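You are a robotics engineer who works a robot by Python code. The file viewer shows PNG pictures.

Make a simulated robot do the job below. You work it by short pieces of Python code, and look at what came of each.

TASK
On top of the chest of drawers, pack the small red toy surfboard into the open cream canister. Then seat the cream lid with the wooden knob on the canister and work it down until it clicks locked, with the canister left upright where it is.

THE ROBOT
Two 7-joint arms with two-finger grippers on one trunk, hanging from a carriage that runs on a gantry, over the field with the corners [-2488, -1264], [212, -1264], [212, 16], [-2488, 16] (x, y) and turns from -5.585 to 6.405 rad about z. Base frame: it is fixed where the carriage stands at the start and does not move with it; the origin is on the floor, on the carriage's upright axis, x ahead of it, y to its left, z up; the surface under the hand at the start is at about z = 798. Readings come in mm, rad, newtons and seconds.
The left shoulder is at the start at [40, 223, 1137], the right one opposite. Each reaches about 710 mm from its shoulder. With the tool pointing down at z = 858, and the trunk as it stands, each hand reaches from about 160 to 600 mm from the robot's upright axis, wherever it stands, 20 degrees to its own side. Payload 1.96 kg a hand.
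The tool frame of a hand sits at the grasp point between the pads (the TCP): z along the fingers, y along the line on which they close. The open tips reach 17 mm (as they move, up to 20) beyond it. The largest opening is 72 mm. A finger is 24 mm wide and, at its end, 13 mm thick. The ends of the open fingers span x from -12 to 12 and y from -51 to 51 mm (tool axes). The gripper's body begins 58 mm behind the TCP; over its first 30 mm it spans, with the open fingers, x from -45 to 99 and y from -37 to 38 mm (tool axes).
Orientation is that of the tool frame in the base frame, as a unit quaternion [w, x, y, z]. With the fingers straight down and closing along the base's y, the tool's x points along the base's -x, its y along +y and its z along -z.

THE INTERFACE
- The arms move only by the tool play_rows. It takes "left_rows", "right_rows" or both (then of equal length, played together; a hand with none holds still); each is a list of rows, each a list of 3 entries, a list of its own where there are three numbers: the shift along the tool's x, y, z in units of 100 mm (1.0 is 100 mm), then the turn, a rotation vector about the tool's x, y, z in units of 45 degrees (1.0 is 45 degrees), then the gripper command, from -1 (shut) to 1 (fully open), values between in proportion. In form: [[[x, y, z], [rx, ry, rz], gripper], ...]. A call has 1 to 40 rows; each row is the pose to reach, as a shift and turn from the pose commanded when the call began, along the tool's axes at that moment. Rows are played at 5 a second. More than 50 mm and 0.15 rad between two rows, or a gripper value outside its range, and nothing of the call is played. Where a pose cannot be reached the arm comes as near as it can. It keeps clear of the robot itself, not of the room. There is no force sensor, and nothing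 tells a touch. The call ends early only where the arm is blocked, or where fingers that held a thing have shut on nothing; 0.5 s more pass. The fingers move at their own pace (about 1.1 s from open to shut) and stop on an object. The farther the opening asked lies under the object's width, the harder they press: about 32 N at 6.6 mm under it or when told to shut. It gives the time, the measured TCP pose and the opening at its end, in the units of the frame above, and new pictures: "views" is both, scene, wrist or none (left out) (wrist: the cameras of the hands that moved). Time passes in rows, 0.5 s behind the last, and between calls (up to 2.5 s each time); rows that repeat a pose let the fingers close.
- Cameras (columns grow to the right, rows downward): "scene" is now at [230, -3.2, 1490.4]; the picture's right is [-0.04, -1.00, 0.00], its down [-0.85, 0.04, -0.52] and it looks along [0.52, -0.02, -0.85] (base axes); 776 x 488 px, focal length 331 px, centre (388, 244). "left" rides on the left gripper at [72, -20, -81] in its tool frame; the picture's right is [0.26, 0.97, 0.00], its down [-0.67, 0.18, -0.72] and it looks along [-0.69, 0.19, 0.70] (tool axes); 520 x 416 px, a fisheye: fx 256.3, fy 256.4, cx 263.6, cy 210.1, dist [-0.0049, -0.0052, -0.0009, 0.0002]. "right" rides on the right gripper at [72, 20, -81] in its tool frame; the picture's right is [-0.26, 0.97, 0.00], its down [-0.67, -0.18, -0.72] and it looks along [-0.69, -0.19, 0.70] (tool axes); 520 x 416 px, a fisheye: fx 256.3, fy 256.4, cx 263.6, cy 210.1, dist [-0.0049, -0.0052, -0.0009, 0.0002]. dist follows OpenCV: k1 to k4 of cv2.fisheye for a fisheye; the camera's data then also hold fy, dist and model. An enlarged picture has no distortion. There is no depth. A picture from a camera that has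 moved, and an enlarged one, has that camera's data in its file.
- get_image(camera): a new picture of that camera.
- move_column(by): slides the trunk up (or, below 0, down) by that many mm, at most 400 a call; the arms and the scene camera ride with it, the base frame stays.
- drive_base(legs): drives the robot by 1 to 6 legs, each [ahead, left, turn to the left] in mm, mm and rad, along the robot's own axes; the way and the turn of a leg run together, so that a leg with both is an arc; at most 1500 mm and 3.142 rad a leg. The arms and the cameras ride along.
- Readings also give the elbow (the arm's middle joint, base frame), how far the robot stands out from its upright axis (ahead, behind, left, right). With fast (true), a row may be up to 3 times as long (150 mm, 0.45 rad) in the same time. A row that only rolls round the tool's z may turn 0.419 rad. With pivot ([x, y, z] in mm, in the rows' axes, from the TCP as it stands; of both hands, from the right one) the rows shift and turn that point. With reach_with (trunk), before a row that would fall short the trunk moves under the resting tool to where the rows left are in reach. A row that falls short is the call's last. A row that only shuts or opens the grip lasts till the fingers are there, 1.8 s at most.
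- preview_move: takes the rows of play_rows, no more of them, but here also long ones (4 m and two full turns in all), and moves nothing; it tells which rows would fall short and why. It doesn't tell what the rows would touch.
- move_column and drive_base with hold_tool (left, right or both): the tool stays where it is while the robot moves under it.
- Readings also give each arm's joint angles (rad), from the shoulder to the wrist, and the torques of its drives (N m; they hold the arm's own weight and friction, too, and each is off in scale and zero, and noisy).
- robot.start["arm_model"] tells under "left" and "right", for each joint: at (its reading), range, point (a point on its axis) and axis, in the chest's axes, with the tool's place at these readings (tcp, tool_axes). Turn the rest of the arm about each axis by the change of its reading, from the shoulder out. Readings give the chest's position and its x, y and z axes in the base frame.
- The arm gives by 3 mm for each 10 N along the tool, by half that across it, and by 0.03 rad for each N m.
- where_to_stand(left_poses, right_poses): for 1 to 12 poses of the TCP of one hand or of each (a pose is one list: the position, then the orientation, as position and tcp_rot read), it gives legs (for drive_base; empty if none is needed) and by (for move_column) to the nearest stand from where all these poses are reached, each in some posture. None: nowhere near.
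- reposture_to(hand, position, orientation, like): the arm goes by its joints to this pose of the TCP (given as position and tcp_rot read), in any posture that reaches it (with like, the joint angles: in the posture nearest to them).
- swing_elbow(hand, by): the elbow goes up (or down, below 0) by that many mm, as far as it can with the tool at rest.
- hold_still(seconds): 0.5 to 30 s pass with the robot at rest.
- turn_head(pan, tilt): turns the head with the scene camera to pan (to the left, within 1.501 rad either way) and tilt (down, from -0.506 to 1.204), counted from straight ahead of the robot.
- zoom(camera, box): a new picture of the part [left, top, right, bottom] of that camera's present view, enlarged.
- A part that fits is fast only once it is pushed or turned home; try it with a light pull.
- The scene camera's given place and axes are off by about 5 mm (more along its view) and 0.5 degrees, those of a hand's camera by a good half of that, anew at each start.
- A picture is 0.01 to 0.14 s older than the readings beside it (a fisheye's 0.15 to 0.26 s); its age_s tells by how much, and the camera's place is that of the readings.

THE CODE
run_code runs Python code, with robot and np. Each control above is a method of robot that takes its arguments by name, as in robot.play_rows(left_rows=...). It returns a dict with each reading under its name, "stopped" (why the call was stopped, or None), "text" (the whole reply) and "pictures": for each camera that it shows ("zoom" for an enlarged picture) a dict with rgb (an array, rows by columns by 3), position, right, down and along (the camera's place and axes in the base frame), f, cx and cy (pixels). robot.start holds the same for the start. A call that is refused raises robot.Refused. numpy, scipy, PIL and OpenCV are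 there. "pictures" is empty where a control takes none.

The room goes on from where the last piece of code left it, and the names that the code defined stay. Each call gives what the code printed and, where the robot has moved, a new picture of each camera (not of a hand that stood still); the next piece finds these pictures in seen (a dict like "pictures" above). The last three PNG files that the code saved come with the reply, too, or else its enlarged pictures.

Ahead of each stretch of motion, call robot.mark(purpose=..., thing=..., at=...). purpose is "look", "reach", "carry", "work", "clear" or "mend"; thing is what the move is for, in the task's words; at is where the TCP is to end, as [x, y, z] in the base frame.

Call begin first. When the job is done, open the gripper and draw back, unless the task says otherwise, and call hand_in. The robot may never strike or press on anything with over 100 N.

Request:
begin()

```text
The code runs in /workdir/runs/start0.
t: 0.0
left_position: [404.2, 305.3, 1142.8]
left_tcp_rot: [0.0, 0.0, 1.0, 0.001]
left_gripper_width: 71.9
left_joint angles: [2.836, 0.058, -0.234, 1.585, -0.051, -1.246, -0.194]
left_joint torques: [9.32, -2.55, 0.01, -5.36, 0.15, 0.02, 0.06]
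left_elbow: [139.9, 242.7, 1378.4]
right_position: [320.4, -374.9, 1169.0]
right_tcp_rot: [0.0, -0.001, 1.0, 0.0]
right_gripper_width: 72.0
right_joint angles: [2.831, -0.124, -0.955, 1.691, -1.026, -1.19, 0.072]
right_joint torques: [6.49, -2.35, -2.16, -5.56, 0.08, -0.1, -0.12]
right_elbow: [133.8, -212.0, 1384.4]
trunk travel left (down, up): [-460.0, 380.0]
robot x, y, heading: [1.6, -2.6, 0.004]
stands out: [450.0, 94.0, 357.0, 426.0]
chest position: [0.1, 1.0, 1136.3]
chest axes: [[1.0, 0.0, 0.0], [0.0, 1.0, 0.0], [0.0, 0.0, 1.0]]
head pan, tilt: [-0.045, 1.021]
at 0 s; pictures: scene, right, left
```

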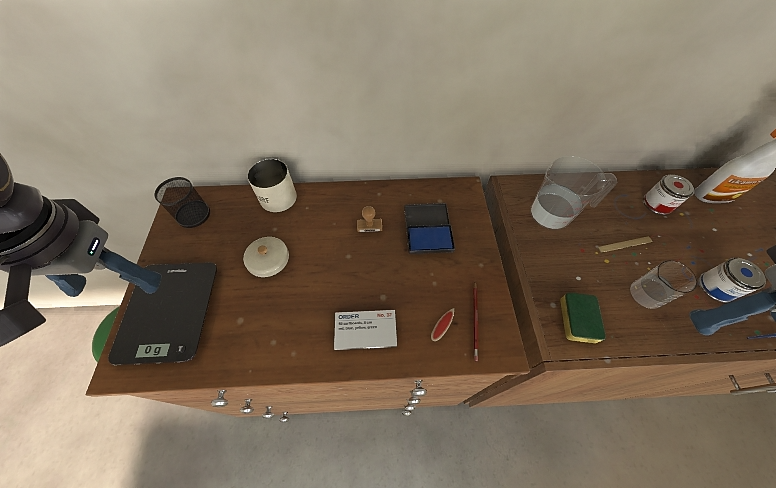

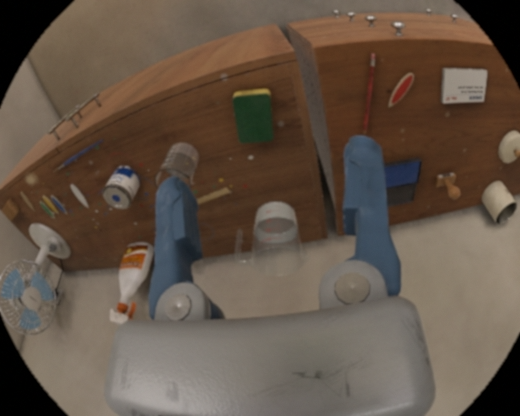

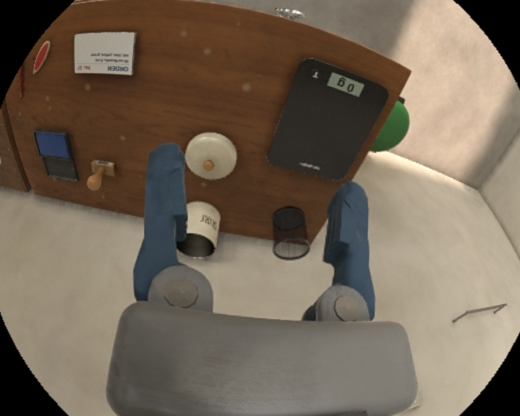

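```python
from PIL import Image
print(robot.start.keys())
for k,v in robot.start['pictures'].items():
    print(k,{a:(b if a!='rgb' else b.shape) for a,b in v.items()})
print(robot.start['arm_model'])
z1=robot.zoom(camera='scene',box=[210,145,330,295])
z2=robot.zoom(camera='scene',box=[400,275,500,370])
for z in (z1,z2): print({a:(b if a!='rgb' else b.shape) for a,b in z['pictures']['zoom'].items()})
print(z1['text'])
```

```text
dict_keys(['stopped', 'text', 't', 'left_position', 'left_tcp_rot', 'left_gripper_width', 'left_joint angles', 'left_joint torques', 'left_elbow', 'right_position', 'right_tcp_rot', 'right_gripper_width', 'right_joint angles', 'right_joint torques', 'right_elbow', 'trunk travel left (down, up)', 'robot x, y, heading', 'stands out', 'chest position', 'chest axes', 'head pan, tilt', 'pictures', 'arm_model'])
scene {'position': array([ 230. ,   -3.2, 1490.4]), 'right': array([-0.0446, -0.999 ,  0.    ]), 'down': array([-0.8521,  0.0381, -0.522 ]), 'along': array([ 0.5215, -0.0233, -0.8529]), 'f': 331.0, 'cx': 388.0, 'cy': 244.0, 'age_s': 0.079, 'rgb': (488, 776, 3)}
right {'position': array([ 247.3, -355.2, 1249.5]), 'right': array([2.613e-01, 9.653e-01, 1.000e-04]), 'down': array([ 0.6732, -0.1823,  0.7166]), 'along': array([ 0.6917, -0.1872, -0.6974]), 'f': 256.3, 'cx': 263.6, 'cy': 210.1, 'fy': 256.4, 'dist': array([-0.0049, -0.0052, -0.0009,  0.0002]), 'model': 'fisheye', 'age_s': 0.201, 'rgb': (416, 520, 3)}
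left {'position': array([ 332.6,  287. , 1224.7]), 'right': array([-0.2609,  0.9654, -0.002 ]), 'down': array([0.6743, 0.1838, 0.7153]), 'along': array([ 0.6908,  0.1853, -0.6989]), 'f': 256.3, 'cx': 263.6, 'cy': 210.1, 'fy': 256.4, 'dist': array([-0.0049, -0.0052, -0.0009,  0.0002]), 'model': 'fisheye', 'age_s': 0.185, 'rgb': (416, 520, 3)}
{'left': {'at': [2.83668, 0.05794, -0.2344, 1.58441, -0.05044, -1.24686, -0.19303], 'range': [[-1.15192, 2.96706], [-0.40143, 2.56563], [-2.56563, 2.56563], [0.03491, 2.51327], [-1.46608, 1.46608], [-2.00713, 2.00713], [-3.00197, 3.00197]], 'point': [[40.0, 157.9, 0.0], [40.0, 222.7, 0.0], [63.4, 227.2, 74.5], [143.7, 244.2, 239.7], [340.0, 293.0, 201.2], [404.6, 305.7, 179.1], [404.6, 305.7, 124.1]], 'axis': [[0.0, -1.0, 0.0], [-0.9539, 0.0, 0.3002], [-0.2997, -0.0579, -0.9523], [-0.2385, 0.971, 0.016], [0.3123, 0.061, 0.948], [0.1918, -0.9814, 0.0], [-0.0001, 0.0, 1.0]], 'slides': [False, False, False, False, False, False, False], 'tcp': [404.6, 305.7, 6.1], 'tool_axes': [[-1.0, 0.0, -0.0001], [0.0, 1.0, 0.0], [0.0001, 0.0, -1.0]]}, 'right': {'at': [2.8304, -0.12462, -0.95557, 1.69087, -1.02695, -1.18962, 0.07138], 'range': [[-1.15192, 2.96706], [-0.40143, 2.56563], [-2.56563, 2.56563], [0.03491, 2.51327], [-1.46608, 1.46608], [-2.00713, 2.00713], [-3.00197, 3.00197]], 'point': [[40.0, -157.9, 0.0], [40.0, -222.7, 0.0], [63.8, -213.0, 73.9], [135.3, -212.8, 243.9], [255.8, -379.2, 230.4], [320.0, -374.6, 204.6], [320.0, -374.6, 149.6]], 'axis': [[0.0, -1.0, 0.0], [0.952, 0.0, -0.3062], [0.3039, 0.1244, 0.9446], [0.7554, 0.5727, -0.3184], [-0.3712, -0.0264, -0.9282], [0.0712, -0.9975, -0.0001], [-0.0001, 0.0001, -1.0]], 'slides': [False, False, False, False, False, False, False], 'tcp': [320.0, -374.6, 31.6], 'tool_axes': [[-1.0, 0.0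, 0.0001], [0.0, 1.0, 0.0001], [-0.0001, 0.0001, -1.0]]}}
{'position': array([ 230. ,   -3.2, 1490.4]), 'right': array([-0.0446, -0.999 ,  0.    ]), 'down': array([-0.8521,  0.0381, -0.522 ]), 'along': array([ 0.5215, -0.0233, -0.8529]), 'f': 1076.9, 'cx': 771.9, 'cy': 322.1, 'age_s': 0.079, 'rgb': (488, 776, 3)}
{'position': array([ 230. ,   -3.2, 1490.4]), 'right': array([-0.0446, -0.999 ,  0.    ]), 'down': array([-0.8521,  0.0381, -0.522 ]), 'along': array([ 0.5215, -0.0233, -0.8529]), 'f': 1700.4, 'cx': 69.5, 'cy': -159.2, 'age_s': 0.079, 'rgb': (488, 776, 3)}
3.25 times; it has an f, cx and cy of its own
at 0 s; pictures: 002_zoom.png, 003_zoom.png
```

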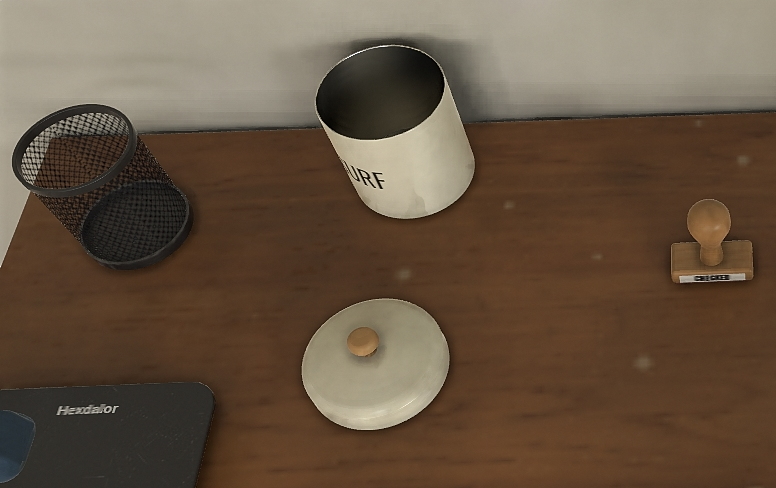

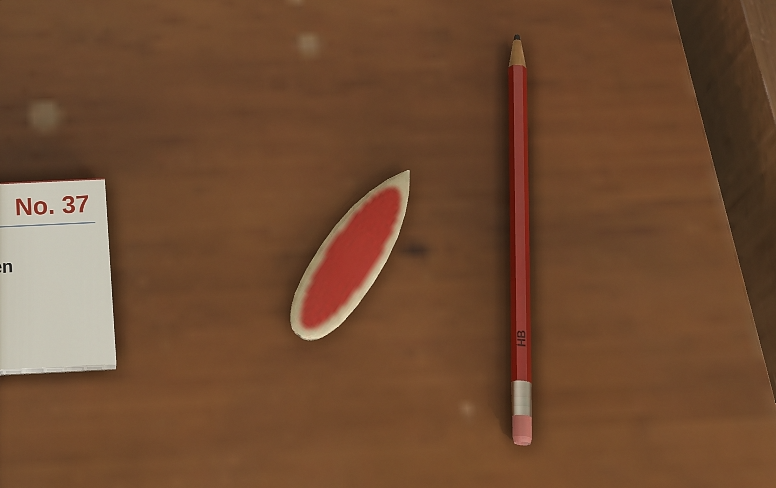

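```python
za=robot.zoom(camera='scene',box=[232,145,312,220])
zb=robot.zoom(camera='left',box=[160,115,260,270])
zc=robot.zoom(camera='scene',box=[226,225,306,290])
for z in (za,zb,zc): print({a:(b if a!='rgb' else b.shape) for a,b in z['pictures']['zoom'].items()})
```

```text
{'position': array([ 230. ,   -3.2, 1490.4]), 'right': array([-0.0446, -0.999 ,  0.    ]), 'down': array([-0.8521,  0.0381, -0.522 ]), 'along': array([ 0.5215, -0.0233, -0.8529]), 'f': 2153.9, 'cx': 1142.8, 'cy': 644.2, 'age_s': 0.079, 'rgb': (488, 776, 3)}
{'position': array([ 332.6,  287. , 1224.7]), 'right': array([-0.2609,  0.9654, -0.002 ]), 'down': array([0.6743, 0.1838, 0.7153]), 'along': array([ 0.6908,  0.1853, -0.6989]), 'f': 779.6, 'cx': 441.2, 'cy': 322.9, 'age_s': 0.185, 'rgb': (520, 520, 3)}
{'position': array([ 230. ,   -3.2, 1490.4]), 'right': array([-0.0446, -0.999 ,  0.    ]), 'down': array([-0.8521,  0.0381, -0.522 ]), 'along': array([ 0.5215, -0.0233, -0.8529]), 'f': 2485.2, 'cx': 1303.9, 'cy': 142.6, 'age_s': 0.079, 'rgb': (488, 776, 3)}
at 0 s; pictures: 004_zoom.png, 005_zoom.png, 006_zoom.png
```

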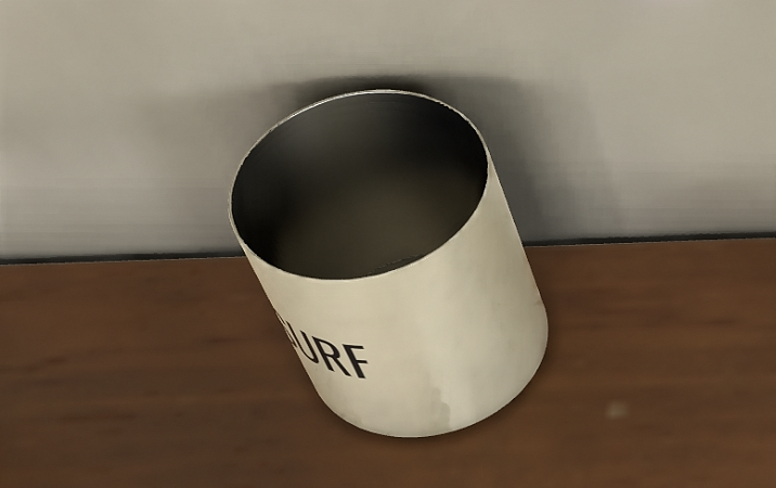

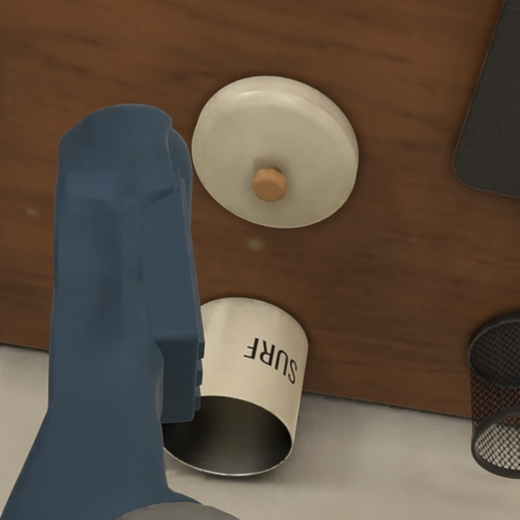

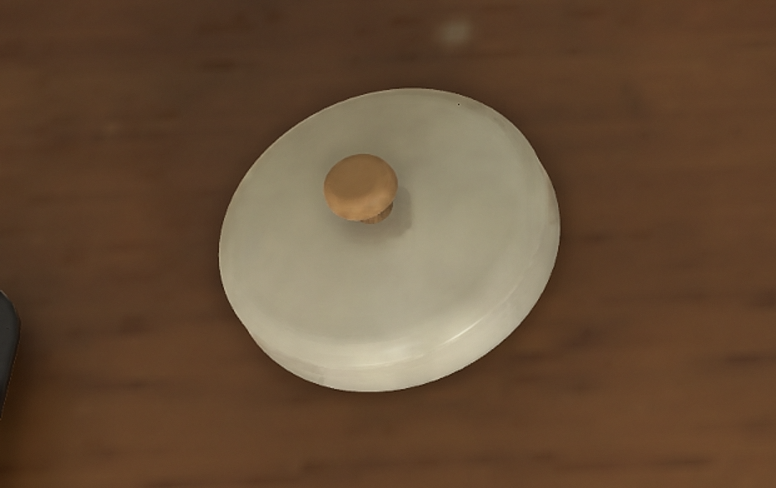

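```python
import cv2
from scipy.spatial.transform import Rotation as R
from scipy.optimize import least_squares
def ray(p,u,v):
    if p.get('model')=='fisheye':
        K=np.array([[p['f'],0,p['cx']],[0,p['fy'],p['cy']],[0,0,1.]])
        xy=cv2.fisheye.undistortPoints(np.array([[[u,v]]],float),K,np.array(p['dist'],float))[0,0]
        x,y=xy
    else:
        x=(u-p['cx'])/p['f'];y=(v-p['cy'])/p['f']
    d=p['along']+x*p['right']+y*p['down']
    return np.array(p['position'],float),d/np.linalg.norm(d)
def onz(p,u,v,z):
    o,d=ray(p,u,v);return o+d*(z-o[2])/d[2]
def proj(p,P):
    P=np.atleast_2d(P)-p['position']
    x=P@p['right'];y=P@p['down'];z=P@p['along']
    if p.get('model')=='fisheye':
        r=np.hypot(x,y);th=np.arctan2(r,z);k=p['dist']
        td=th*(1+k[0]*th**2+k[1]*th**4+k[2]*th**6+k[3]*th**8)
        return np.c_[p['cx']+p['f']*td*x/r,p['cy']+p['fy']*td*y/r]
    return np.c_[p['cx']+p['f']*x/z,p['cy']+p['f']*y/z]
def tri(*obs):
    A=np.zeros((3,3));b=np.zeros(3);rs=[]
    for p,u,v in obs:
        o,d=ray(p,u,v);M=np.eye(3)-np.outer(d,d);A+=M;b+=M@o;rs.append((o,M))
    X=np.linalg.solve(A,b)
    return X,[np.linalg.norm(M@(X-o)) for o,M in rs]
Za,Zb,Zc=[z['pictures']['zoom'] for z in (za,zb,zc)]
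Z1,Z2=[z['pictures']['zoom'] for z in (z1,z2)]
S0=robot.start['pictures']
np.set_printoptions(precision=1,suppress=True)
print('knob',tri((Zc,359,183),(Zb,269,186)))
print('spot',tri((Zc,454,33),(Zb,254,243)))
print('board c',tri((Z2,350,257),(S0['left'],41.5,56.5),(S0['right'],401.5,89)))
for z in (798,):
  print(onz(Z2,409,170,z),onz(Z2,302,337,z),onz(Z2,518,35,z),onz(Z2,522,445,z))
  print('chest',[onz(S0['scene'],u,v,z) for u,v in [(87,394),(529,372),(479,177),(165,189)]])
zd=robot.zoom(camera='right',box=[360,45,440,125])
ze=robot.zoom(camera='left',box=[10,20,90,100])
zf=robot.zoom(camera='right',box=[440,120,520,240])
```

```text
knob (array([616.5, 260.1, 854.5]), [np.float64(0.7060919679757492), np.float64(0.7060919679759577)])
spot (array([694.2, 252.8, 818.2]), [np.float64(0.8846894769467172), np.float64(0.8846894769466818)])
board c (array([ 441.9, -131.5,  805.4]), [np.float64(3.7766069177150046), np.float64(3.844717811800324), np.float64(4.709146828262029)])
[ 482.3 -159.5  798. ] [ 413.7 -105.7  798. ] [ 542.9 -217.5  798. ] [ 367.9 -187.   798. ]
chest [array([341.8, 570.3, 798. ]), array([ 343.6, -288.2,  798. ]), array([ 861.7, -286.4,  798. ]), array([856.4, 578.3, 798. ])]
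at 0 s; pictures: 007_zoom.png, 008_zoom.png, 009_zoom.png
```

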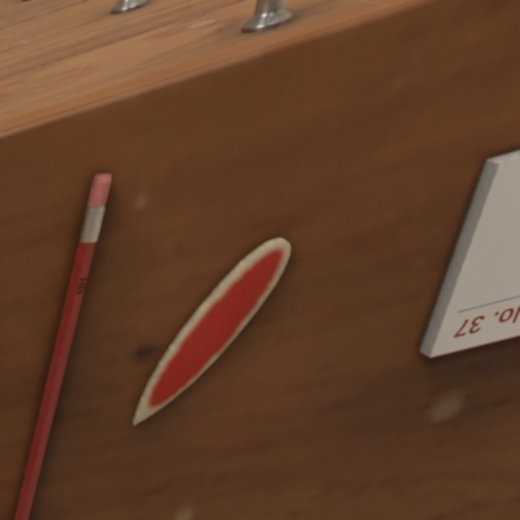

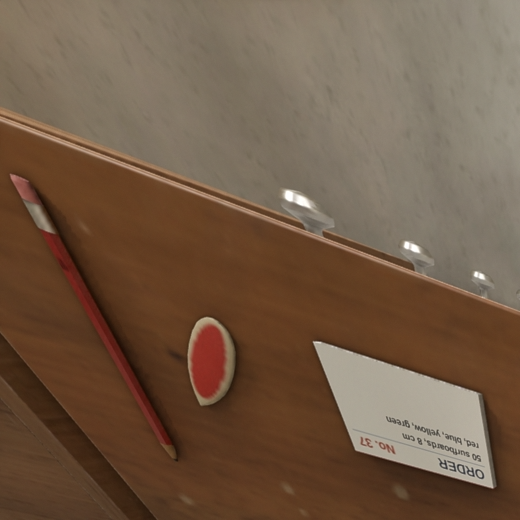

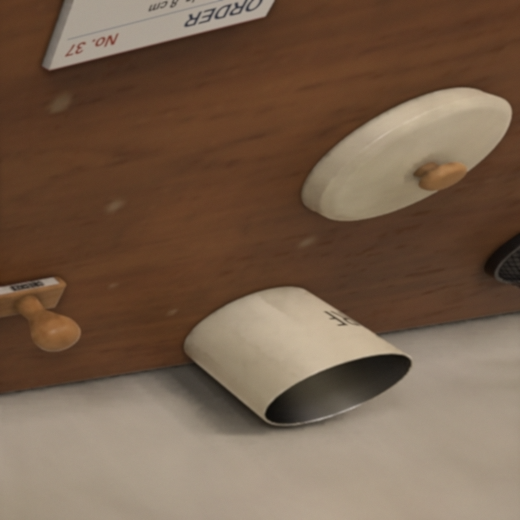

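```python
Zd,Ze,Zf=[z['pictures']['zoom'] for z in (zd,ze,zf)]
pts={
'btip':[(Z2,409,170),(Zd,133,425),(Ze,202,406)],
'ptip':[(Z2,517,34),(Ze,177,461)],
'eraser':[(Z2,522,443),(Zd,102,174),(Ze,17,176)],
'spotA':[(Z2,467,408),(Zd,141,200),(Ze,84,229)],
'spotB':[(Z2,45,116),(Zd,448,406),(Ze,401,491),(Zf,60,102)],
'spotC':[(Z2,308,44),(Zd,184,516),(Ze,186,501)],
'dark':[(Z2,416,249),(Zd,144,353),(Ze,176,356)],
'cardc':[(Z2,105,180),(Zd,431,358),(Ze,355,450),(Zf,49,70)],
'cardd':[(Z2,116,366),(Zd,498,161),(Ze,314,342)],
'knob':[(Zc,360,186),(Zb,269,185),(Zf,443,177)],
'spotD':[(Zc,454,33),(Zb,254,243),(Zf,306,242)],
}
for k,v in pts.items():
    X,r=tri(*v);print(k,X,np.array(r))
    if len(v)>=3:
        print('    ',tri(v[0],v[1])[0],tri(v[0],v[2])[0],tri(v[1],v[2])[0])
```

```text
btip [ 478.  -160.9  806.9] [3.6 4.6 4.1]
     [ 480.6 -159.2  796.8] [ 477.  -155.6  816. ] [ 477.2 -163.3  807.3]
ptip [ 535.1 -211.   817.9] [0.7 0.7]
eraser [ 364.6 -188.   809.4] [4.3 4.9 3.8]
     [ 365.6 -186.5  798.8] [ 365.4 -181.8  818.4] [ 363.4 -190.8  809.9]
spotA [ 379.8 -169.6  805.6] [3.9 5.2 4.3]
     [ 380.5 -167.9  795.7] [ 380.7 -164.1  814.3] [ 378.9 -172.2  806.1]
spotB [509.7  -8.7 802.4] [4.1 2.4 4.  3.1]
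     [512.8  -4.9 795.9] [508.   -5.2 812.9] [509.2 -10.5 803.9]
spotC [ 519.6 -136.4  863.8] [24.5 25.8 29.7]
     [ 542.8 -123.6  793.5] [ 503.9 -102.1  915.9] [ 521.9 -154.4  865.9]
dark [ 444.3 -159.4  804.9] [3.9 4.6 3.8]
     [ 446.7 -157.5  794.5] [ 443.7 -153.8  814.2] [ 443.4 -162.   805.3]
cardc [476.8 -32.6 812.5] [3.8 2.3 4.3 2.8]
     [479.3 -29.1 805.9] [475.6 -28.7 822.6] [476.7 -34.6 814. ]
cardd [401.2 -32.4 812.3] [3.3 4.2 3.9]
     [401.9 -29.2 804.4] [401.3 -29.  820.7] [400.7 -34.9 812.4]
knob [623.  261.4 841.7] [3.6 2.7 2.7]
     [615.9 259.9 854. ] [627.6 268.4 834.3] [622.7 259.1 841.3]
spotD [705.1 254.4 802.4] [4.7 3.4 3.2]
     [694.2 252.8 818.2] [712.5 263.3 792.2] [704.6 251.5 802. ]
at 0 s; pictures: none, as the robot has not moved
```

```python
def show(p,name,box=None,s=2,marks=None,grid=None):
    im=p['rgb'] if isinstance(p,dict) else p
    if box is None: box=[0,0,im.shape[1],im.shape[0]]
    c=np.ascontiguousarray(im[box[1]:box[3],box[0]:box[2]])
    c=cv2.resize(c,None,fx=s,fy=s,interpolation=cv2.INTER_CUBIC)
    if marks is not None:
        for m,col in marks:
            for u,v in m:
                cv2.circle(c,(int(round((u-box[0]+.5)*s-.5)),int(round((v-box[1]+.5)*s-.5))),1,col,-1)
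    if grid:
        for u in range((box[0]//grid+1)*grid,box[2],grid):
            x=int((u-box[0]+.5)*s);cv2.line(c,(x,0),(x,8),(0,255,0),1);cv2.putText(c,str(u),(x-12,20),0,0.4,(0,255,0))
        for v in range((box[1]//grid+1)*grid,box[3],grid):
            y=int((v-box[1]+.5)*s);cv2.line(c,(0,y),(8,y),(0,255,0),1);cv2.putText(c,str(v),(10,y+4),0,0.4,(0,255,0))
    Image.fromarray(c).save(name)
def corr(p,x):
    # x: 3 shifts (camera axes, mm), 3 rotations (camera axes, rad)
    M=np.c_[p['right'],p['down'],p['along']]
    q=dict(p);q['position']=p['position']+M@x[:3]
    M2=M@R.from_rotvec(x[3:]).as_matrix()
    q['right'],q['down'],q['along']=M2.T
    return q
del pts['spotC']
cam={id(Z1):0,id(Z2):0,id(Za):0,id(Zc):0,id(Zb):1,id(Ze):1,id(Zd):2,id(Zf):2}
def circ(c,r,n=360):
    a=np.linspace(0,2*np.pi,n,endpoint=False)
    return np.c_[c[0]+r*np.cos(a),c[1]+r*np.sin(a),np.full(n,c[2])]
def cres(p,uv,c,r):
    # distance on the circle's plane, in mm
    return [np.hypot(*(onz(p,u,v,c[2])[:2]-c[:2]))-r for u,v in uv]
rim={id(Za):(Za,[(229,207),(243,160),(290,116),(340,96),(385,90),(440,101),(478,131),(489,165),(475,212),(430,254),(380,274),(335,280),(280,270),(241,241)]),
 id(Zb):(Zb,[(228,397),(270,408),(293,440),(275,466),(235,476),(190,466),(166,447)]),
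 id(Zf):(Zf,[(265,413),(285,426),(340,414),(395,385),(412,364),(385,354),(330,368),(285,393)])}
bot={id(Za):(Za,[(330,408),(365,430),(410,437),(460,429),(505,406),(535,372),(548,330)]),
 id(Zb):(Zb,[(212,302),(240,297),(275,305),(300,322),(308,340)]),
 id(Zf):(Zf,[(184,345),(200,320),(245,296),(290,287)])}
lidb={id(Zc):(Zc,[(270,356),(310,382),(370,392),(430,382),(490,350),(535,303),(558,250)]),
 id(Zb):(Zb,[(215,94),(240,79),(270,76),(310,86),(340,110),(356,140)]),
 id(Zf):(Zf,[(302,195),(320,158),(360,121),(410,96),(455,87)])}
keys=list(pts)
flat=['spotA','spotB','dark','spotD']
def unpack(x):
    return x[:18].reshape(3,6),x[18],x[19:23],x[23:26],x[26:].reshape(-1,3)
def res(x):
    C,zt,can,lid,P=unpack(x);r=[]
    for i,(sp,sr) in enumerate([(4,.006),(2.5,.005),(2.5,.005)]):
        r+=list(C[i,:3]/sp)+list(C[i,3:]/sr)
    r.append((zt-798)/5)
    for k,X in zip(keys,P):
        for p,u,v in pts[k]:
            o,d=ray(corr(p,C[cam[id(p)]]),u,v)
            r+=list(np.cross(d,X-o)/0.7)
        if k in flat:r.append((X[2]-zt)/0.2)
    for p,uv in rim.values(): r+=list(np.array(cres(corr(p,C[cam[id(p)]]),uv,can[:3],can[3]))/0.8)
    for p,uv in bot.values(): r+=list(np.array(cres(corr(p,C[cam[id(p)]]),uv,np.r_[can[:2],zt+1],can[3]))/1.0)
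    for p,uv in lidb.values(): r+=list(np.array(cres(corr(p,C[cam[id(p)]]),uv,np.r_[lid[:2],zt+.5],lid[2]))/1.0)
    return np.array(r)
x0=np.r_[np.zeros(18),798,780,265,890,45,623,261,47,np.array([tri(*pts[k])[0] for k in keys]).ravel()]
s=least_squares(res,x0,x_scale='jac')
C,zt,can,lid,P=unpack(s.x)
print(s.cost,len(s.fun));print(C[:,:3],np.degrees(C[:,3:]).round(2).tolist());print(zt,can,lid);print(dict(zip(keys,P)))
print(np.sqrt(np.diag(np.linalg.inv(s.jac.T@s.jac)))[18:29])
Z2c=corr(Z2,C[0])
print([onz(Z2c,u,v,zt+5) for u,v in [(409,170),(301,336),(323,245),(371,282)]])
```

```text
49.270169092262236 179
[[-0.4  3.4 -2.1]
 [ 0.9 -0.9 -2.3]
 [ 0.5  1.1  4.5]] [[0.0, 0.2, 0.33], [-0.08, 0.22, 0.67], [0.48, 0.47, 0.35]]
803.2349056301155 [803.3 258.5 898.9  47.2] [619.5 261.9  48.8]
{'btip': array([ 474.6, -158.6,  805.7]), 'ptip': array([ 533.9, -216.1,  806.2]), 'eraser': array([ 361.4, -185.1,  807.5]), 'spotA': array([ 376.8, -166.8,  803.3]), 'spotB': array([507.2,  -6.2, 803.3]), 'dark': array([ 441.1, -156.9,  803.3]), 'cardc': array([474.3, -30. , 813.6]), 'cardd': array([398.4, -29.7, 812. ]), 'knob': array([620.2, 262. , 844.4]), 'spotD': array([702.9, 255.5, 803.3])}
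[2.9 3.8 2.8 2.6 0.3 3.  2.7 0.6 2.3 2.  3.1]
[array([ 473.6, -158.3,  808.2]), array([ 406.8, -104.4,  808.2]), array([ 443.4, -118. ,  808.2]), array([ 427.1, -135.5,  808.2])]
at 0 s; pictures: none, as the robot has not moved
```

```python
zg=robot.zoom(camera='scene',box=[676,270,776,350])
zh=robot.zoom(camera='scene',box=[0,170,180,340])
def ori(yaw,pitch=0,roll=0):
    # yaw about base z (deg) from fingers-down; pitch>0: fingers point away from the camera side
    return R.from_euler('z',yaw,degrees=True)*R.from_euler('y',-pitch,degrees=True)*R.from_euler('x',roll,degrees=True)*R.from_quat([0,1,0,0])
def q(r):
    x=r.as_quat();return [float(x[3]),float(x[0]),float(x[1]),float(x[2])]
def rq(w): return R.from_quat([w[1],w[2],w[3],w[0]])
print(ori(0,30).as_matrix().round(2).tolist())
poses=[[440,-131,822]+q(ori(-39,-30)),[803,258,960]+q(ori(0,8)),[803,258,860]+q(ori(0,8)),[620,262,840]+q(ori(0)),[803,258,980]+q(ori(0)),[803,258,900]+q(ori(0))]
print(robot.where_to_stand(left_poses=poses)['text'])
```

```text
[[-0.87, 0.0, 0.5], [0.0, 1.0, 0.0], [-0.5, 0.0, -0.87]]
legs: [[212.0, 0.0, 0.0], [0.0, 0.0, -1.047]]
by: 0.0
at 0 s; pictures: scene, 010_zoom.png, 011_zoom.png
```

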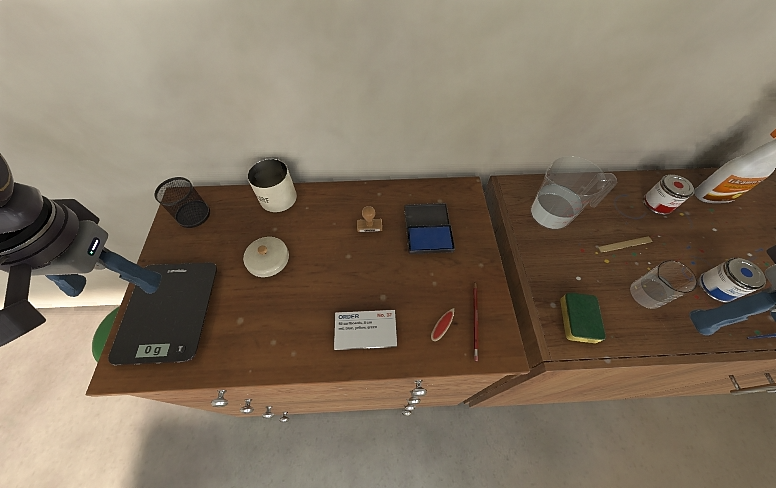

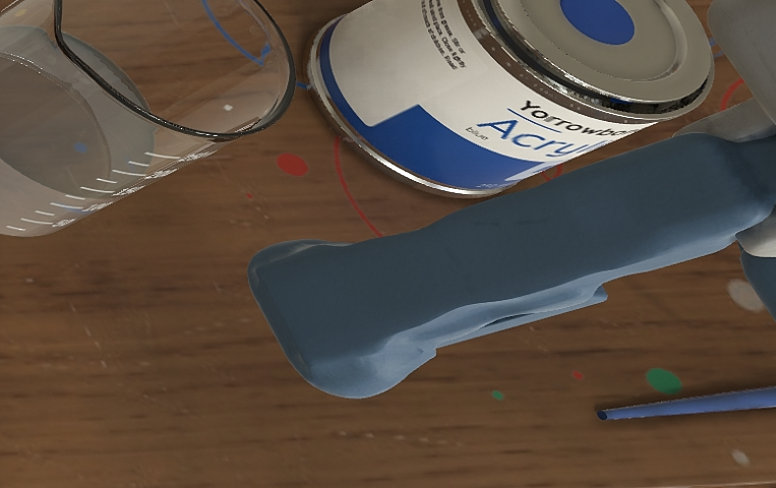

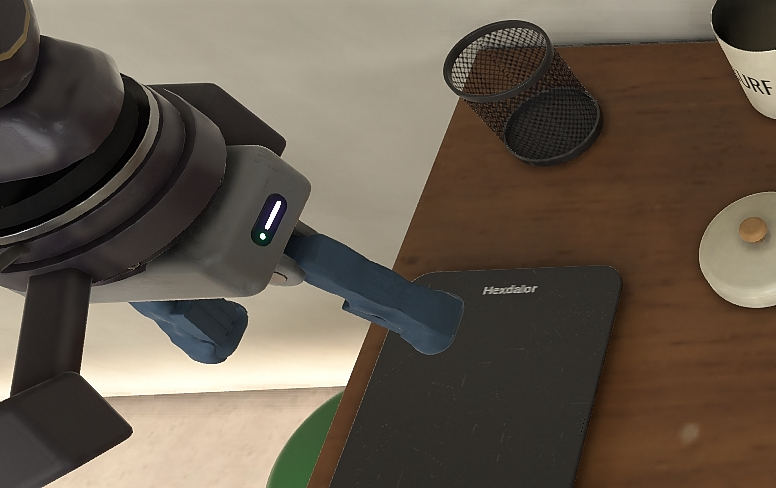

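```python
Zg,Zh=[z['pictures']['zoom'] for z in (zg,zh)]
Zhc=corr(Zh,C[0])
def ony(p,u,v,y):
    o,d=ray(p,u,v);return o+d*(y-o[1])/d[1]
L0=np.array(robot.start['left_position'])
for uv in [(285,145),(250,88),(232,83),(310,175),(132,433),(78,372)]:
    print(uv,[ony(Zhc,*uv,305+dy)-L0 for dy in (-30,0,30)])
Zac=corr(Za,C[0])
print('back edge',onz(Zac,100,262,zt),onz(Zac,700,241,zt),' wall?',onz(Zac,100,255,zt),onz(Zac,700,234,zt))
AM=robot.start['arm_model']['left']
def fk(qv,AM=AM):
    Rm=np.eye(3);t=np.zeros(3);P=[]
    for i in range(7):
        p=np.array(AM['point'][i]);a=np.array(AM['axis'][i]);a=a/np.linalg.norm(a)
        P.append(Rm@p+t)
        Ri=R.from_rotvec(a*(qv[i]-AM['at'][i])).as_matrix()
        t=t+Rm@(p-Ri@p);Rm=Rm@Ri
    return Rm@np.array(AM['tcp'])+t,Rm@np.array(AM['tool_axes']).T,np.array(P)
lo,hi=np.array(AM['range']).T
def ik(pos,rot,stand,q0):
    Rb=R.from_euler('z',stand[3]);p=Rb.inv().apply(np.array(pos)-stand[:3]);r=Rb.inv()*rot
    def f(x):
        a,b,_=fk(x);return np.r_[a-p,200*(R.from_matrix(b)*r.inv()).as_rotvec(),1.0*(x-q0)]
    s=least_squares(f,np.clip(q0,lo+.01,hi-.01),bounds=(lo,hi))
    return s.x,np.linalg.norm(s.fun[:6]),Rb.apply(fk(s.x)[2][3])+stand[:3]
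for h in (-.5,-.7,-.85,-1.047):
    print(h);q0=np.array(AM['at'])
    for ps in poses:
        q0,e,el=ik(ps[:3],rq(ps[3:]),np.array([210,10,1136,h]),q0);print('  ',ps[:3],q0.round(2).tolist(),round(e,1),el)
```

```text
(285, 145) [array([ 28.6, -30.3,  78.4]), array([51. , -0.3, 49.3]), array([73.3, 29.7, 20.2])]
(250, 88) [array([ 37.4, -30.3,  98.8]), array([60.7, -0.3, 71.9]), array([83.9, 29.7, 45. ])]
(232, 83) [array([ 34.6, -30.3, 104.9]), array([57.5, -0.3, 78.6]), array([80.5, 29.7, 52.4])]
(310, 175) [array([ 25.3, -30.3,  64.5]), array([47.3, -0.3, 34. ]), array([69.3, 29.7,  3.4])]
(132, 433) [array([-75.2, -30.3,  81.3]), array([-64. ,  -0.3,  52.5]), array([-52.9,  29.7,  23.7])]
(78, 372) [array([-65.4, -30.3, 103.4]), array([-53.2,  -0.3,  77. ]), array([-41. ,  29.7,  50.6])]
back edge [856.4 403.1 803.2] [855.2 152.3 803.2]  wall? [860.3 403.9 803.2] [859.1 152.6 803.2]
-0.5
   [440, -131, 822] [1.91, -0.4, 0.55, 1.45, 0.27, -0.93, 0.29] 0.0 [ 497.3  -24.4 1192. ]
   [803, 258, 960] [2.46, 0.51, -0.43, 1.47, 0.08, -0.7, -0.22] 0.0 [ 557.6  231.6 1291.9]
   [803, 258, 860] [2.16, 0.61, -0.31, 1.39, 0.03, -0.52, -0.19] 0.0 [ 591.6  232.9 1230.9]
   [620, 262, 840] [2.43, 0.57, -0.56, 2.14, -0.01, -0.12, -0.27] 0.0 [ 562.1  244.6 1281.1]
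   [803, 258, 980] [2.4, 0.49, -0.45, 1.31, 0.02, -0.97, -0.17] 0.0 [ 564.7  221.3 1284.9]
   [803, 258, 900] [2.2, 0.56, -0.37, 1.28, -0.0, -0.81, -0.16] 0.0 [ 588.7  223.7 1241.7]
-0.7
   [440, -131, 822] [2.01, -0.29, 0.37, 1.68, -0.02, -0.78, 0.5] 0.0 [ 509.4  -60.9 1216.8]
   [803, 258, 960] [2.56, 0.53, -0.9, 1.61, -0.26, -0.63, -0.12] 0.0 [ 581.7  184.8 1305.5]
   [803, 258, 860] [2.29, 0.7, -0.73, 1.54, -0.25, -0.42, -0.12] 0.0 [ 619.8  192.9 1243.8]
   [620, 262, 840] [2.41, 0.61, -0.97, 2.22, -0.32, -0.05, -0.34] 0.0 [ 603.7  188.7 1274.8]
   [803, 258, 980] [2.55, 0.55, -0.88, 1.47, -0.25, -0.88, -0.1] 0.0 [ 584.7  187.  1301.4]
   [803, 258, 900] [2.35, 0.66, -0.76, 1.45, -0.24, -0.71, -0.1] 0.0 [ 613.1  191.1 1258. ]
-0.85
   [440, -131, 822] [2.04, -0.17, 0.31, 1.84, -0.06, -0.67, 0.53] 0.0 [ 523.4  -87.3 1228. ]
   [803, 258, 960] [2.65, 0.6, -1.19, 1.67, -0.37, -0.59, -0.15] 0.0 [ 598.   160.4 1308.6]
   [803, 258, 860] [2.43, 0.82, -0.99, 1.6, -0.3, -0.38, -0.17] 0.0 [ 635.4  176.3 1248.1]
   [620, 262, 840] [2.48, 0.75, -1.25, 2.23, -0.42, -0.03, -0.45] 0.0 [ 625.7  171.9 1267.9]
   [803, 258, 980] [2.66, 0.62, -1.16, 1.54, -0.34, -0.84, -0.12] 0.0 [ 599.4  163.6 1306.4]
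   [803, 258, 900] [2.49, 0.77, -1.03, 1.51, -0.31, -0.67, -0.14] 0.0 [ 628.4  171.3 1263.3]
-1.047
   [440, -131, 822] [2.08, -0.01, 0.19, 2.03, -0.09, -0.52, 0.54] 0.0 [ 536.3 -126.1 1238.4]
   [803, 258, 960] [2.79, 0.71, -1.59, 1.67, -0.51, -0.57, -0.19] 0.0 [ 618.8  130.1 1304.5]
   [803, 258, 860] [2.7, 0.97, -1.42, 1.6, -0.4, -0.37, -0.24] 0.0 [ 651.3  153.1 1245.9]
   [620, 262, 840] [2.67, 0.94, -1.68, 2.19, -0.56, -0.04, -0.58] 0.0 [ 647.7  151.  1254.2]
   [803, 258, 980] [2.82, 0.72, -1.56, 1.54, -0.48, -0.82, -0.16] 0.0 [ 618.1  134.  1304.2]
   [803, 258, 900] [2.72, 0.9, -1.45, 1.52, -0.41, -0.64, -0.19] 0.0 [ 645.2  145.3 1261.7]
at 0 s; pictures: none, as the robot has not moved
```

```python
def axdist(p,u,v,c):
    o,d=ray(p,u,v);n=np.cross(d,[0,0,1]);n/=np.linalg.norm(n)
    t=((c-o)[:2]@d[:2])/(d[:2]@d[:2])
    return round(abs(n@(c-o)),1),round((o+t*d)[2]-c[2],1)
for uv in [(205,100),(180,88),(145,80),(100,52),(35,20),(232,83),(250,88),(285,145),(150,270)]: print(uv,axdist(Zhc,*uv,L0))
for h in (-.6,-.8):
    Rb=R.from_euler('z',h)
    for ps in poses+[[803,258,980]+q(ori(-80)),[803,258,900]+q(ori(-80)),[620,262,840]+q(ori(-80))]:
        pp=list(Rb.inv().apply(np.array(ps[:3])-[208,8,0]))+q(Rb.inv()*rq(ps[3:]))
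        r=robot.where_to_stand(left_poses=[[float(a) for a in pp]]);print(h,ps[:3],r['text'].replace('\n',' '))
```

```text
(205, 100) (np.float64(37.0), np.float64(102.4))
(180, 88) (np.float64(35.4), np.float64(110.1))
(145, 80) (np.float64(31.3), np.float64(118.1))
(100, 52) (np.float64(30.2), np.float64(132.1))
(35, 20) (np.float64(27.0), np.float64(148.5))
(232, 83) (np.float64(45.9), np.float64(102.7))
(250, 88) (np.float64(48.1), np.float64(98.1))
(285, 145) (np.float64(41.1), np.float64(72.8))
(150, 270) (np.float64(13.9), np.float64(66.4))
-0.6 [440, -131, 822] legs: [] by: 0.0
-0.6 [803, 258, 960] legs: [] by: 0.0
-0.6 [803, 258, 860] legs: [] by: -100.0
-0.6 [620, 262, 840] legs: [] by: 0.0
-0.6 [803, 258, 980] legs: [[75.0, 0.0, 0.0]] by: 0.0
-0.6 [803, 258, 900] legs: [[75.0, 0.0, 0.0]] by: 0.0
-0.6 [803, 258, 980] legs: [[75.0, 0.0, 0.0]] by: 0.0
-0.6 [803, 258, 900] legs: [[75.0, 0.0, 0.0]] by: 0.0
-0.6 [620, 262, 840] legs: [] by: 0.0
-0.8 [440, -131, 822] legs: [] by: 0.0
-0.8 [803, 258, 960] legs: [] by: 0.0
-0.8 [803, 258, 860] legs: [] by: 0.0
-0.8 [620, 262, 840] legs: [] by: 0.0
-0.8 [803, 258, 980] legs: [] by: 0.0
-0.8 [803, 258, 900] legs: [] by: 0.0
-0.8 [803, 258, 980] legs: [] by: 0.0
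-0.8 [803, 258, 900] legs: [] by: 0.0
-0.8 [620, 262, 840] legs: [] by: 0.0
at 0 s; pictures: scene
```

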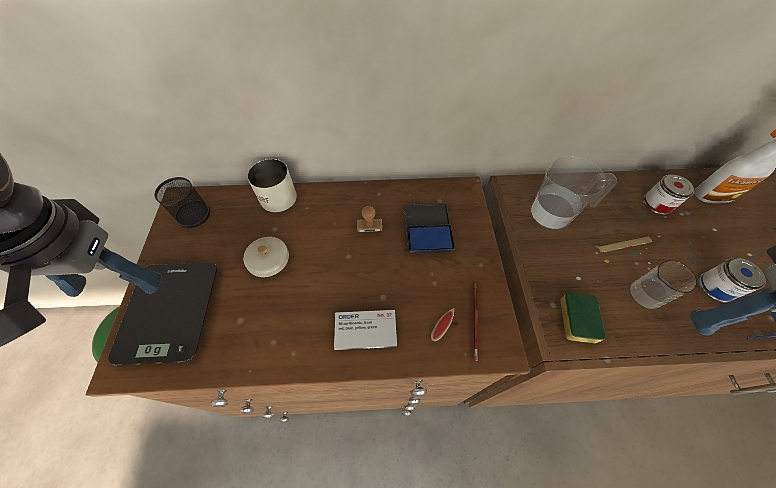

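```python
def leg(d,h0,th):
    v=R.from_euler('z',-(h0+th/2)).apply([d[0],d[1],0])*(th/2)/np.sin(th/2)
    return [float(v[0]),float(v[1]),th]
legs=[leg((104,3),0,-.4),leg((103,2),-.4,-.4)];print(legs)
robot.mark(purpose='reach',thing='small red toy surfboard',at=[708,-72,1143])
st=robot.drive_base(legs=legs);print(st['text'])
```

```text
[[102.00962141220741, 23.75989292535214, -0.4], [84.4421059387713, 60.20944022930671, -0.4]]
t: 3.0
left_position: [707.8, -65.8, 1143.0]
left_tcp_rot: [-0.001, 0.385, 0.923, -0.001]
left_gripper_width: 71.9
left_joint angles: [2.836, 0.058, -0.234, 1.585, -0.051, -1.246, -0.194]
left_joint torques: [9.73, -2.12, -0.12, -5.19, 0.11, 0.06, 0.07]
left_elbow: [482.3, 75.8, 1378.3]
right_position: [163.9, -484.3, 1168.9]
right_tcp_rot: [0.0, 0.385, 0.923, 0.0]
right_gripper_width: 72.0
right_joint angles: [2.831, -0.124, -0.955, 1.691, -1.026, -1.19, 0.072]
right_joint torques: [6.59, -2.66, -2.09, -5.35, 0.03, -0.13, -0.07]
right_elbow: [150.7, -239.9, 1380.7]
trunk travel left (down, up): [-460.0, 380.0]
robot x, y, heading: [204.4, 4.1, -0.794]
stands out: [450.0, 94.0, 357.0, 426.0]
chest position: [206.1, 4.8, 1137.3]
chest axes: [[0.7036, -0.7106, 0.0001], [0.7106, 0.7036, -0.0001], [0.0, 0.0001, 1.0]]
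head pan, tilt: [-0.045, 1.021]
at 3 s; pictures: scene, right, left
```

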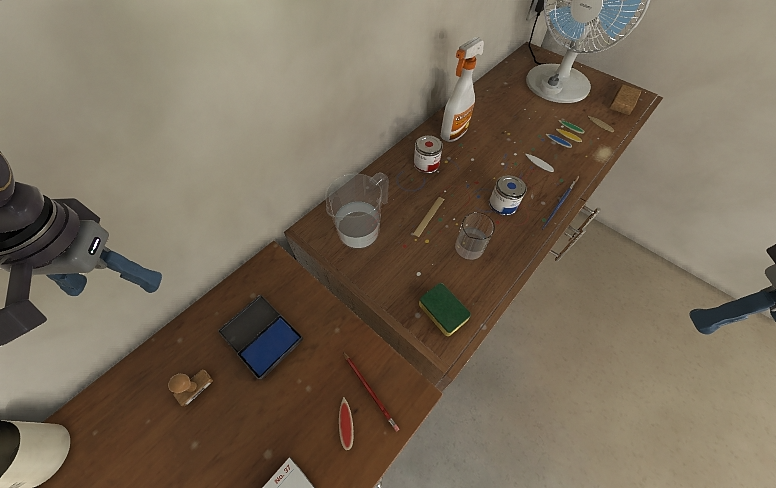

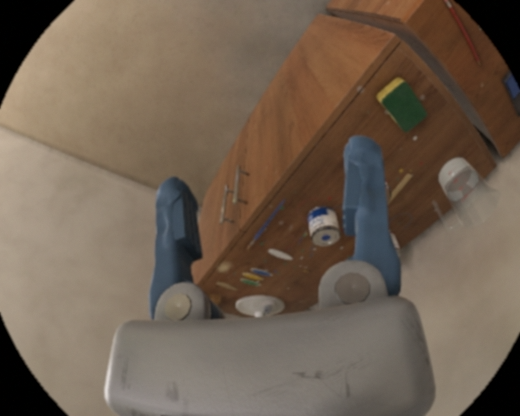

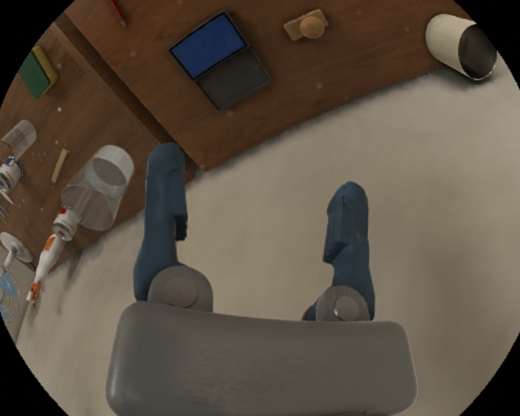

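```python
S1=seen
def zm(c,b): return robot.zoom(camera=c,box=b)['pictures']['zoom']
Y1=zm('scene',[250,345,440,480])
Y2=zm('scene',[0,405,110,488])
Y3=zm('left',[410,0,510,100])
```

```text
at 3 s; pictures: 035_zoom.png, 036_zoom.png, 037_zoom.png
```

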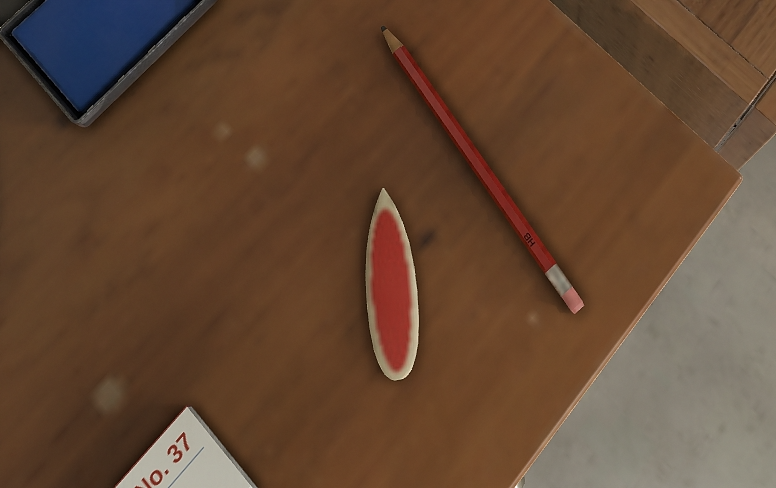

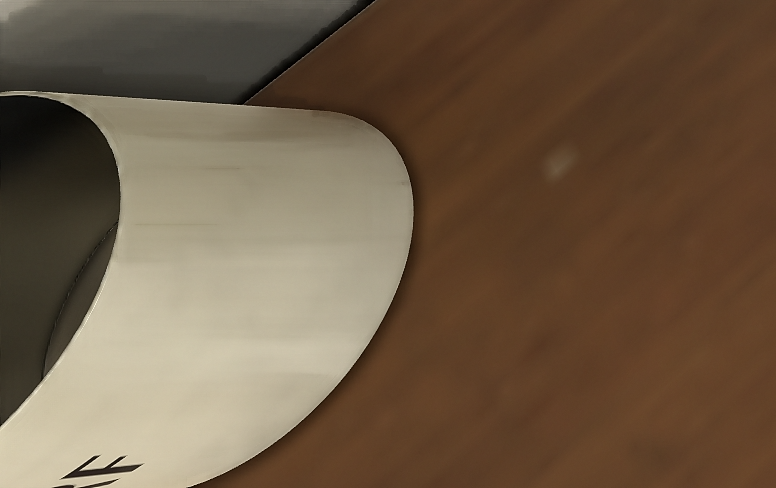

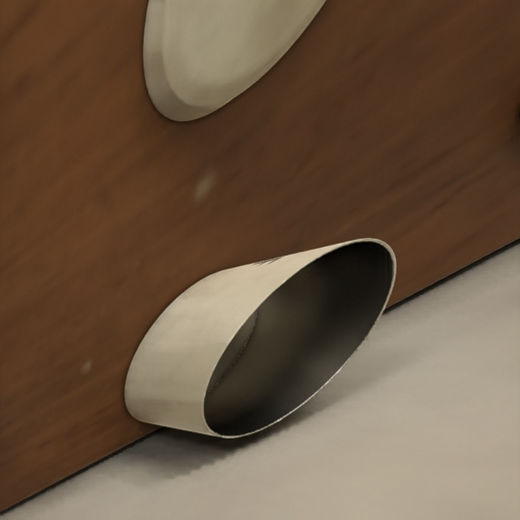

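```python
grp={k:v for k,v in cam.items()}
def reg(p,c,g): cam[id(p)]=c;grp[id(p)]=g
reg(Y1,0,3);reg(Y2,0,3);reg(Y3,1,4)
pts['btip'].append((Y1,383,187));pts['ptip'].append((Y1,381.5,26.5));pts['spotA'].append((Y1,533,318));pts['spotB'].append((Y1,109,394));pts['dark'].append((Y1,427,238));pts['cardc'].append((Y1,189,407))
pts['spotC']=[(Z2,308,44),(Zd,184,516),(Y1,256,158)]
pts['spotD'].append((Y3,205,186))
pts['spotE']=[(Za,616,410),(Y2,560,164),(Y3,86,366),(Zf,171,312)]
pts['btail']=[(Z2,301,337),(Y1,397,380),(Zd,288,240)]
pts.pop('eraser')
flat+=['spotC','spotE']
rim[id(Y2)]=(Y2,[(20,91),(65,100),(100,127),(121,190),(113,255),(85,320),(45,378),(5,422)])
rim[id(Y3)]=(Y3,[(203,410),(225,437),(280,421),(340,372),(385,308),(396,265),(372,239),(320,256),(260,305),(220,360)])
bot[id(Y2)]=(Y2,[(375,128),(405,167),(413,215),(400,285),(360,360),(300,425),(230,471)])
bot[id(Y3)]=(Y3,[(125,400),(132,362),(160,317),(195,284)])
lidb[id(Y3)]=(Y3,[(143,40),(146,85),(160,112),(182,121)])
def unpack(x):
    ng=max(grp.values())+1
    return x[:18].reshape(3,6),x[18],x[19:23],x[23:26],x[26:26+6*ng].reshape(-1,6),x[26+6*ng:].reshape(-1,3)
def rays(p,uv):
    uv=np.array(uv,float)
    if p.get('model')=='fisheye':
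        K=np.array([[p['f'],0,p['cx']],[0,p['fy'],p['cy']],[0,0,1.]])
        xy=cv2.fisheye.undistortPoints(uv[None],K,np.array(p['dist'],float))[0]
    else: xy=(uv-[p['cx'],p['cy']])/p['f']
    d=p['along']+xy[:,:1]*p['right']+xy[:,1:]*p['down']
    return p['position'],d/np.linalg.norm(d,axis=1)[:,None]
def cres(p,uv,c,r):
    o,d=rays(p,uv);X=o+d*((c[2]-o[2])/d[:,2])[:,None]
    return np.linalg.norm(X[:,:2]-c[:2],axis=1)-r
def res(x):
    C,zt,can,lid,G,P=unpack(x);r=[];cache={}
    def cc(p):
        if id(p) not in cache: cache[id(p)]=corr(p,C[cam[id(p)]]+G[grp[id(p)]])
        return cache[id(p)]
    for i,(sp,sr) in enumerate([(4,.006),(2.5,.005),(2.5,.005)]):
        r+=list(C[i,:3]/sp)+list(C[i,3:]/sr)
    r+=list((G/[.6,.6,.6,.0017,.0017,.0017]).ravel())
    r.append((zt-798)/5)
    for k,X in zip(keys,P):
        for p,u,v in pts[k]:
            o,d=ray(cc(p),u,v);w=X-o
            r+=list((w-d*(w@d))/0.6)
        if k in flat:r.append((X[2]-zt)/0.2)
    for p,uv in rim.values(): r+=list(cres(cc(p),uv,can[:3],can[3])/0.8)
    for p,uv in bot.values(): r+=list(cres(cc(p),uv,np.r_[can[:2],zt+1],can[3])/1.0)
    for p,uv in lidb.values(): r+=list(cres(cc(p),uv,np.r_[lid[:2],zt+.5],lid[2])/1.0)
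    return np.array(r)
def fit():
    global keys,C,zt,can,lid,G,P,PT
    keys=list(pts);ng=max(grp.values())+1
    x0=np.r_[C.ravel(),zt,can,lid,np.zeros(6*ng),np.array([tri(*pts[k])[0] for k in keys]).ravel()]
    s=least_squares(res,x0,x_scale='jac',loss='soft_l1',f_scale=2)
    C,zt,can,lid,G,P=unpack(s.x);PT=dict(zip(keys,P))
    print(s.cost,len(s.fun));print(C[:,:3],np.degrees(C[:,3:]).round(2).tolist());print(zt,can,lid);print(PT)
    print(G[:,:3],np.degrees(G[:,3:]).round(2).tolist())
    print(np.sqrt(np.diag(np.linalg.inv(s.jac.T@s.jac)))[18:26])
fit()
def cp(p,c=None): return corr(p,C[cam[id(p)]]+G[grp[id(p)]]) if c is None else corr(p,C[c])
print([onz(cp(Y1),u,v,zt+4) for u,v in [(365,290),(419,286)]])
```

```text
53.715760672268296 286
[[ 2.   2.2 -2.3]
 [ 0.4 -1.3 -1.6]
 [-2.   1.3  4.6]] [[-0.08, 0.23, 0.22], [-0.01, 0.08, 0.45], [0.22, 0.41, 0.17]]
802.4652059556253 [804.3 256.7 897.9  47.3] [621.5 260.   49.9]
{'btip': array([ 475.8, -162. ,  805. ]), 'ptip': array([ 535. , -219. ,  806.5]), 'spotA': array([ 377.7, -170.4,  802.5]), 'spotB': array([508.4,  -9.2, 802.5]), 'dark': array([ 442.2, -160.4,  802.5]), 'cardc': array([475.2, -33.2, 812.5]), 'cardd': array([399.4, -32.8, 810.6]), 'knob': array([621.5, 260.2, 842.6]), 'spotD': array([703.9, 253.6, 802.5]), 'spotC': array([ 536.7, -127. ,  802.5]), 'spotE': array([767. , 178.3, 802.5]), 'btail': array([ 408.4, -107.3,  806.6])}
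[[-0.  -0.1  0.1]
 [ 0.  -0.  -0. ]
 [-0.1  0.1  0.2]
 [ 0.1  0.1 -0.1]
 [ 0.  -0.1 -0.1]] [[0.04, -0.01, 0.01], [-0.03, 0.01, 0.06], [0.02, 0.04, 0.02], [-0.05, 0.03, 0.01], [0.03, -0.0, -0.02]]
[2.8 3.4 2.9 2.5 0.3 2.7 2.6 0.5]
[array([ 448.3, -123.1,  806.5]), array([ 429.4, -142.5,  806.5])]
at 3 s; pictures: none, as the robot has not moved
```

```python
from scipy.spatial.transform import Slerp
from scipy.interpolate import PchipInterpolator
cmd=[np.array(st['left_position'],float),rq(st['left_tcp_rot']),1.0]
def gw(w): return float(np.clip(w/36-1,-1,1))
def mkrows(ps):
    return [[[float(a) for a in cmd[1].inv().apply(np.array(p)-cmd[0])/100],[float(a) for a in (cmd[1].inv()*r).as_rotvec()/(np.pi/4)],float(g)] for p,r,g in ps]
def path(wps,v=40,w=0.11,nmin=2):
    W=[tuple(cmd)]+[(np.array(p,float),r,g) for p,r,g in wps]
    T=np.r_[0,np.cumsum([max(np.linalg.norm(b[0]-a[0])/v,(a[1].inv()*b[1]).magnitude()/w,.05) for a,b in zip(W,W[1:])])]
    fp=PchipInterpolator(T,np.array([a[0] for a in W]));fr=Slerp(T,R.concatenate([a[1] for a in W]))
    n=max(nmin,int(np.ceil(T[-1]*1.35)))
    u=np.linspace(0,1,401);vel=np.minimum(1,np.minimum(u,1-u)/.25);sv=np.cumsum(vel);sv=(sv-sv[0])/(sv[-1]-sv[0])
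    ts=np.clip(np.interp(np.arange(1,n+1)/n,u,sv)*T[-1],0,T[-1])
    return [(fp(t),fr(t),np.interp(t,T,[a[2] for a in W])) for t in ts]
log=[]
def play(ps,views=None,quiet=False):
    global st
    kw={'views':views} if views else {}
    st=robot.play_rows(left_rows=mkrows(ps),**kw)
    if st['stopped']: print('STOPPED',st['text'])
    cmd[:]=[np.array(ps[-1][0],float),ps[-1][1],ps[-1][2]]
    e=np.array(st['left_position'])-cmd[0];er=np.degrees((rq(st['left_tcp_rot'])*cmd[1].inv()).as_rotvec())
    log.append((list(cmd),st))
    if not quiet: print('t',st['t'],'pos',st['left_position'],'err',e,'rot err',er.round(2).tolist(),'w',st['left_gripper_width'],'tq',st['left_joint torques'],'chest',st['chest position'])
    return st
ps=path([([500,-128,985],ori(-40,-20),gw(50)),([441,-134,880],ori(-39.1,-27),gw(46))])
print(len(ps));pv=robot.preview_move(left_rows=mkrows(ps));print(pv['text'])
```

```text
14
every row is in reach
at 3 s; pictures: scene
```

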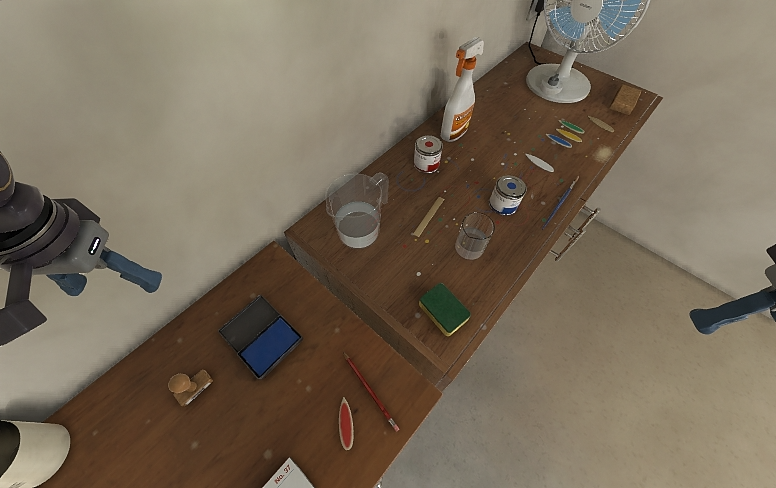

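```python
robot.mark(purpose='reach',thing='small red toy surfboard',at=[441,-134,880])
st=play(ps)
```

```text
t 6.2 pos [441.5, -133.1, 879.1] err [ 0.5  0.9 -0.9] rot err [0.21, -0.15, -0.41] w 47.0 tq [9.69, 1.74, 1.58, -1.68, -0.31, -0.26, 0.04] chest [206.4, 4.9, 1137.3]
at 6 s; pictures: scene, left
```

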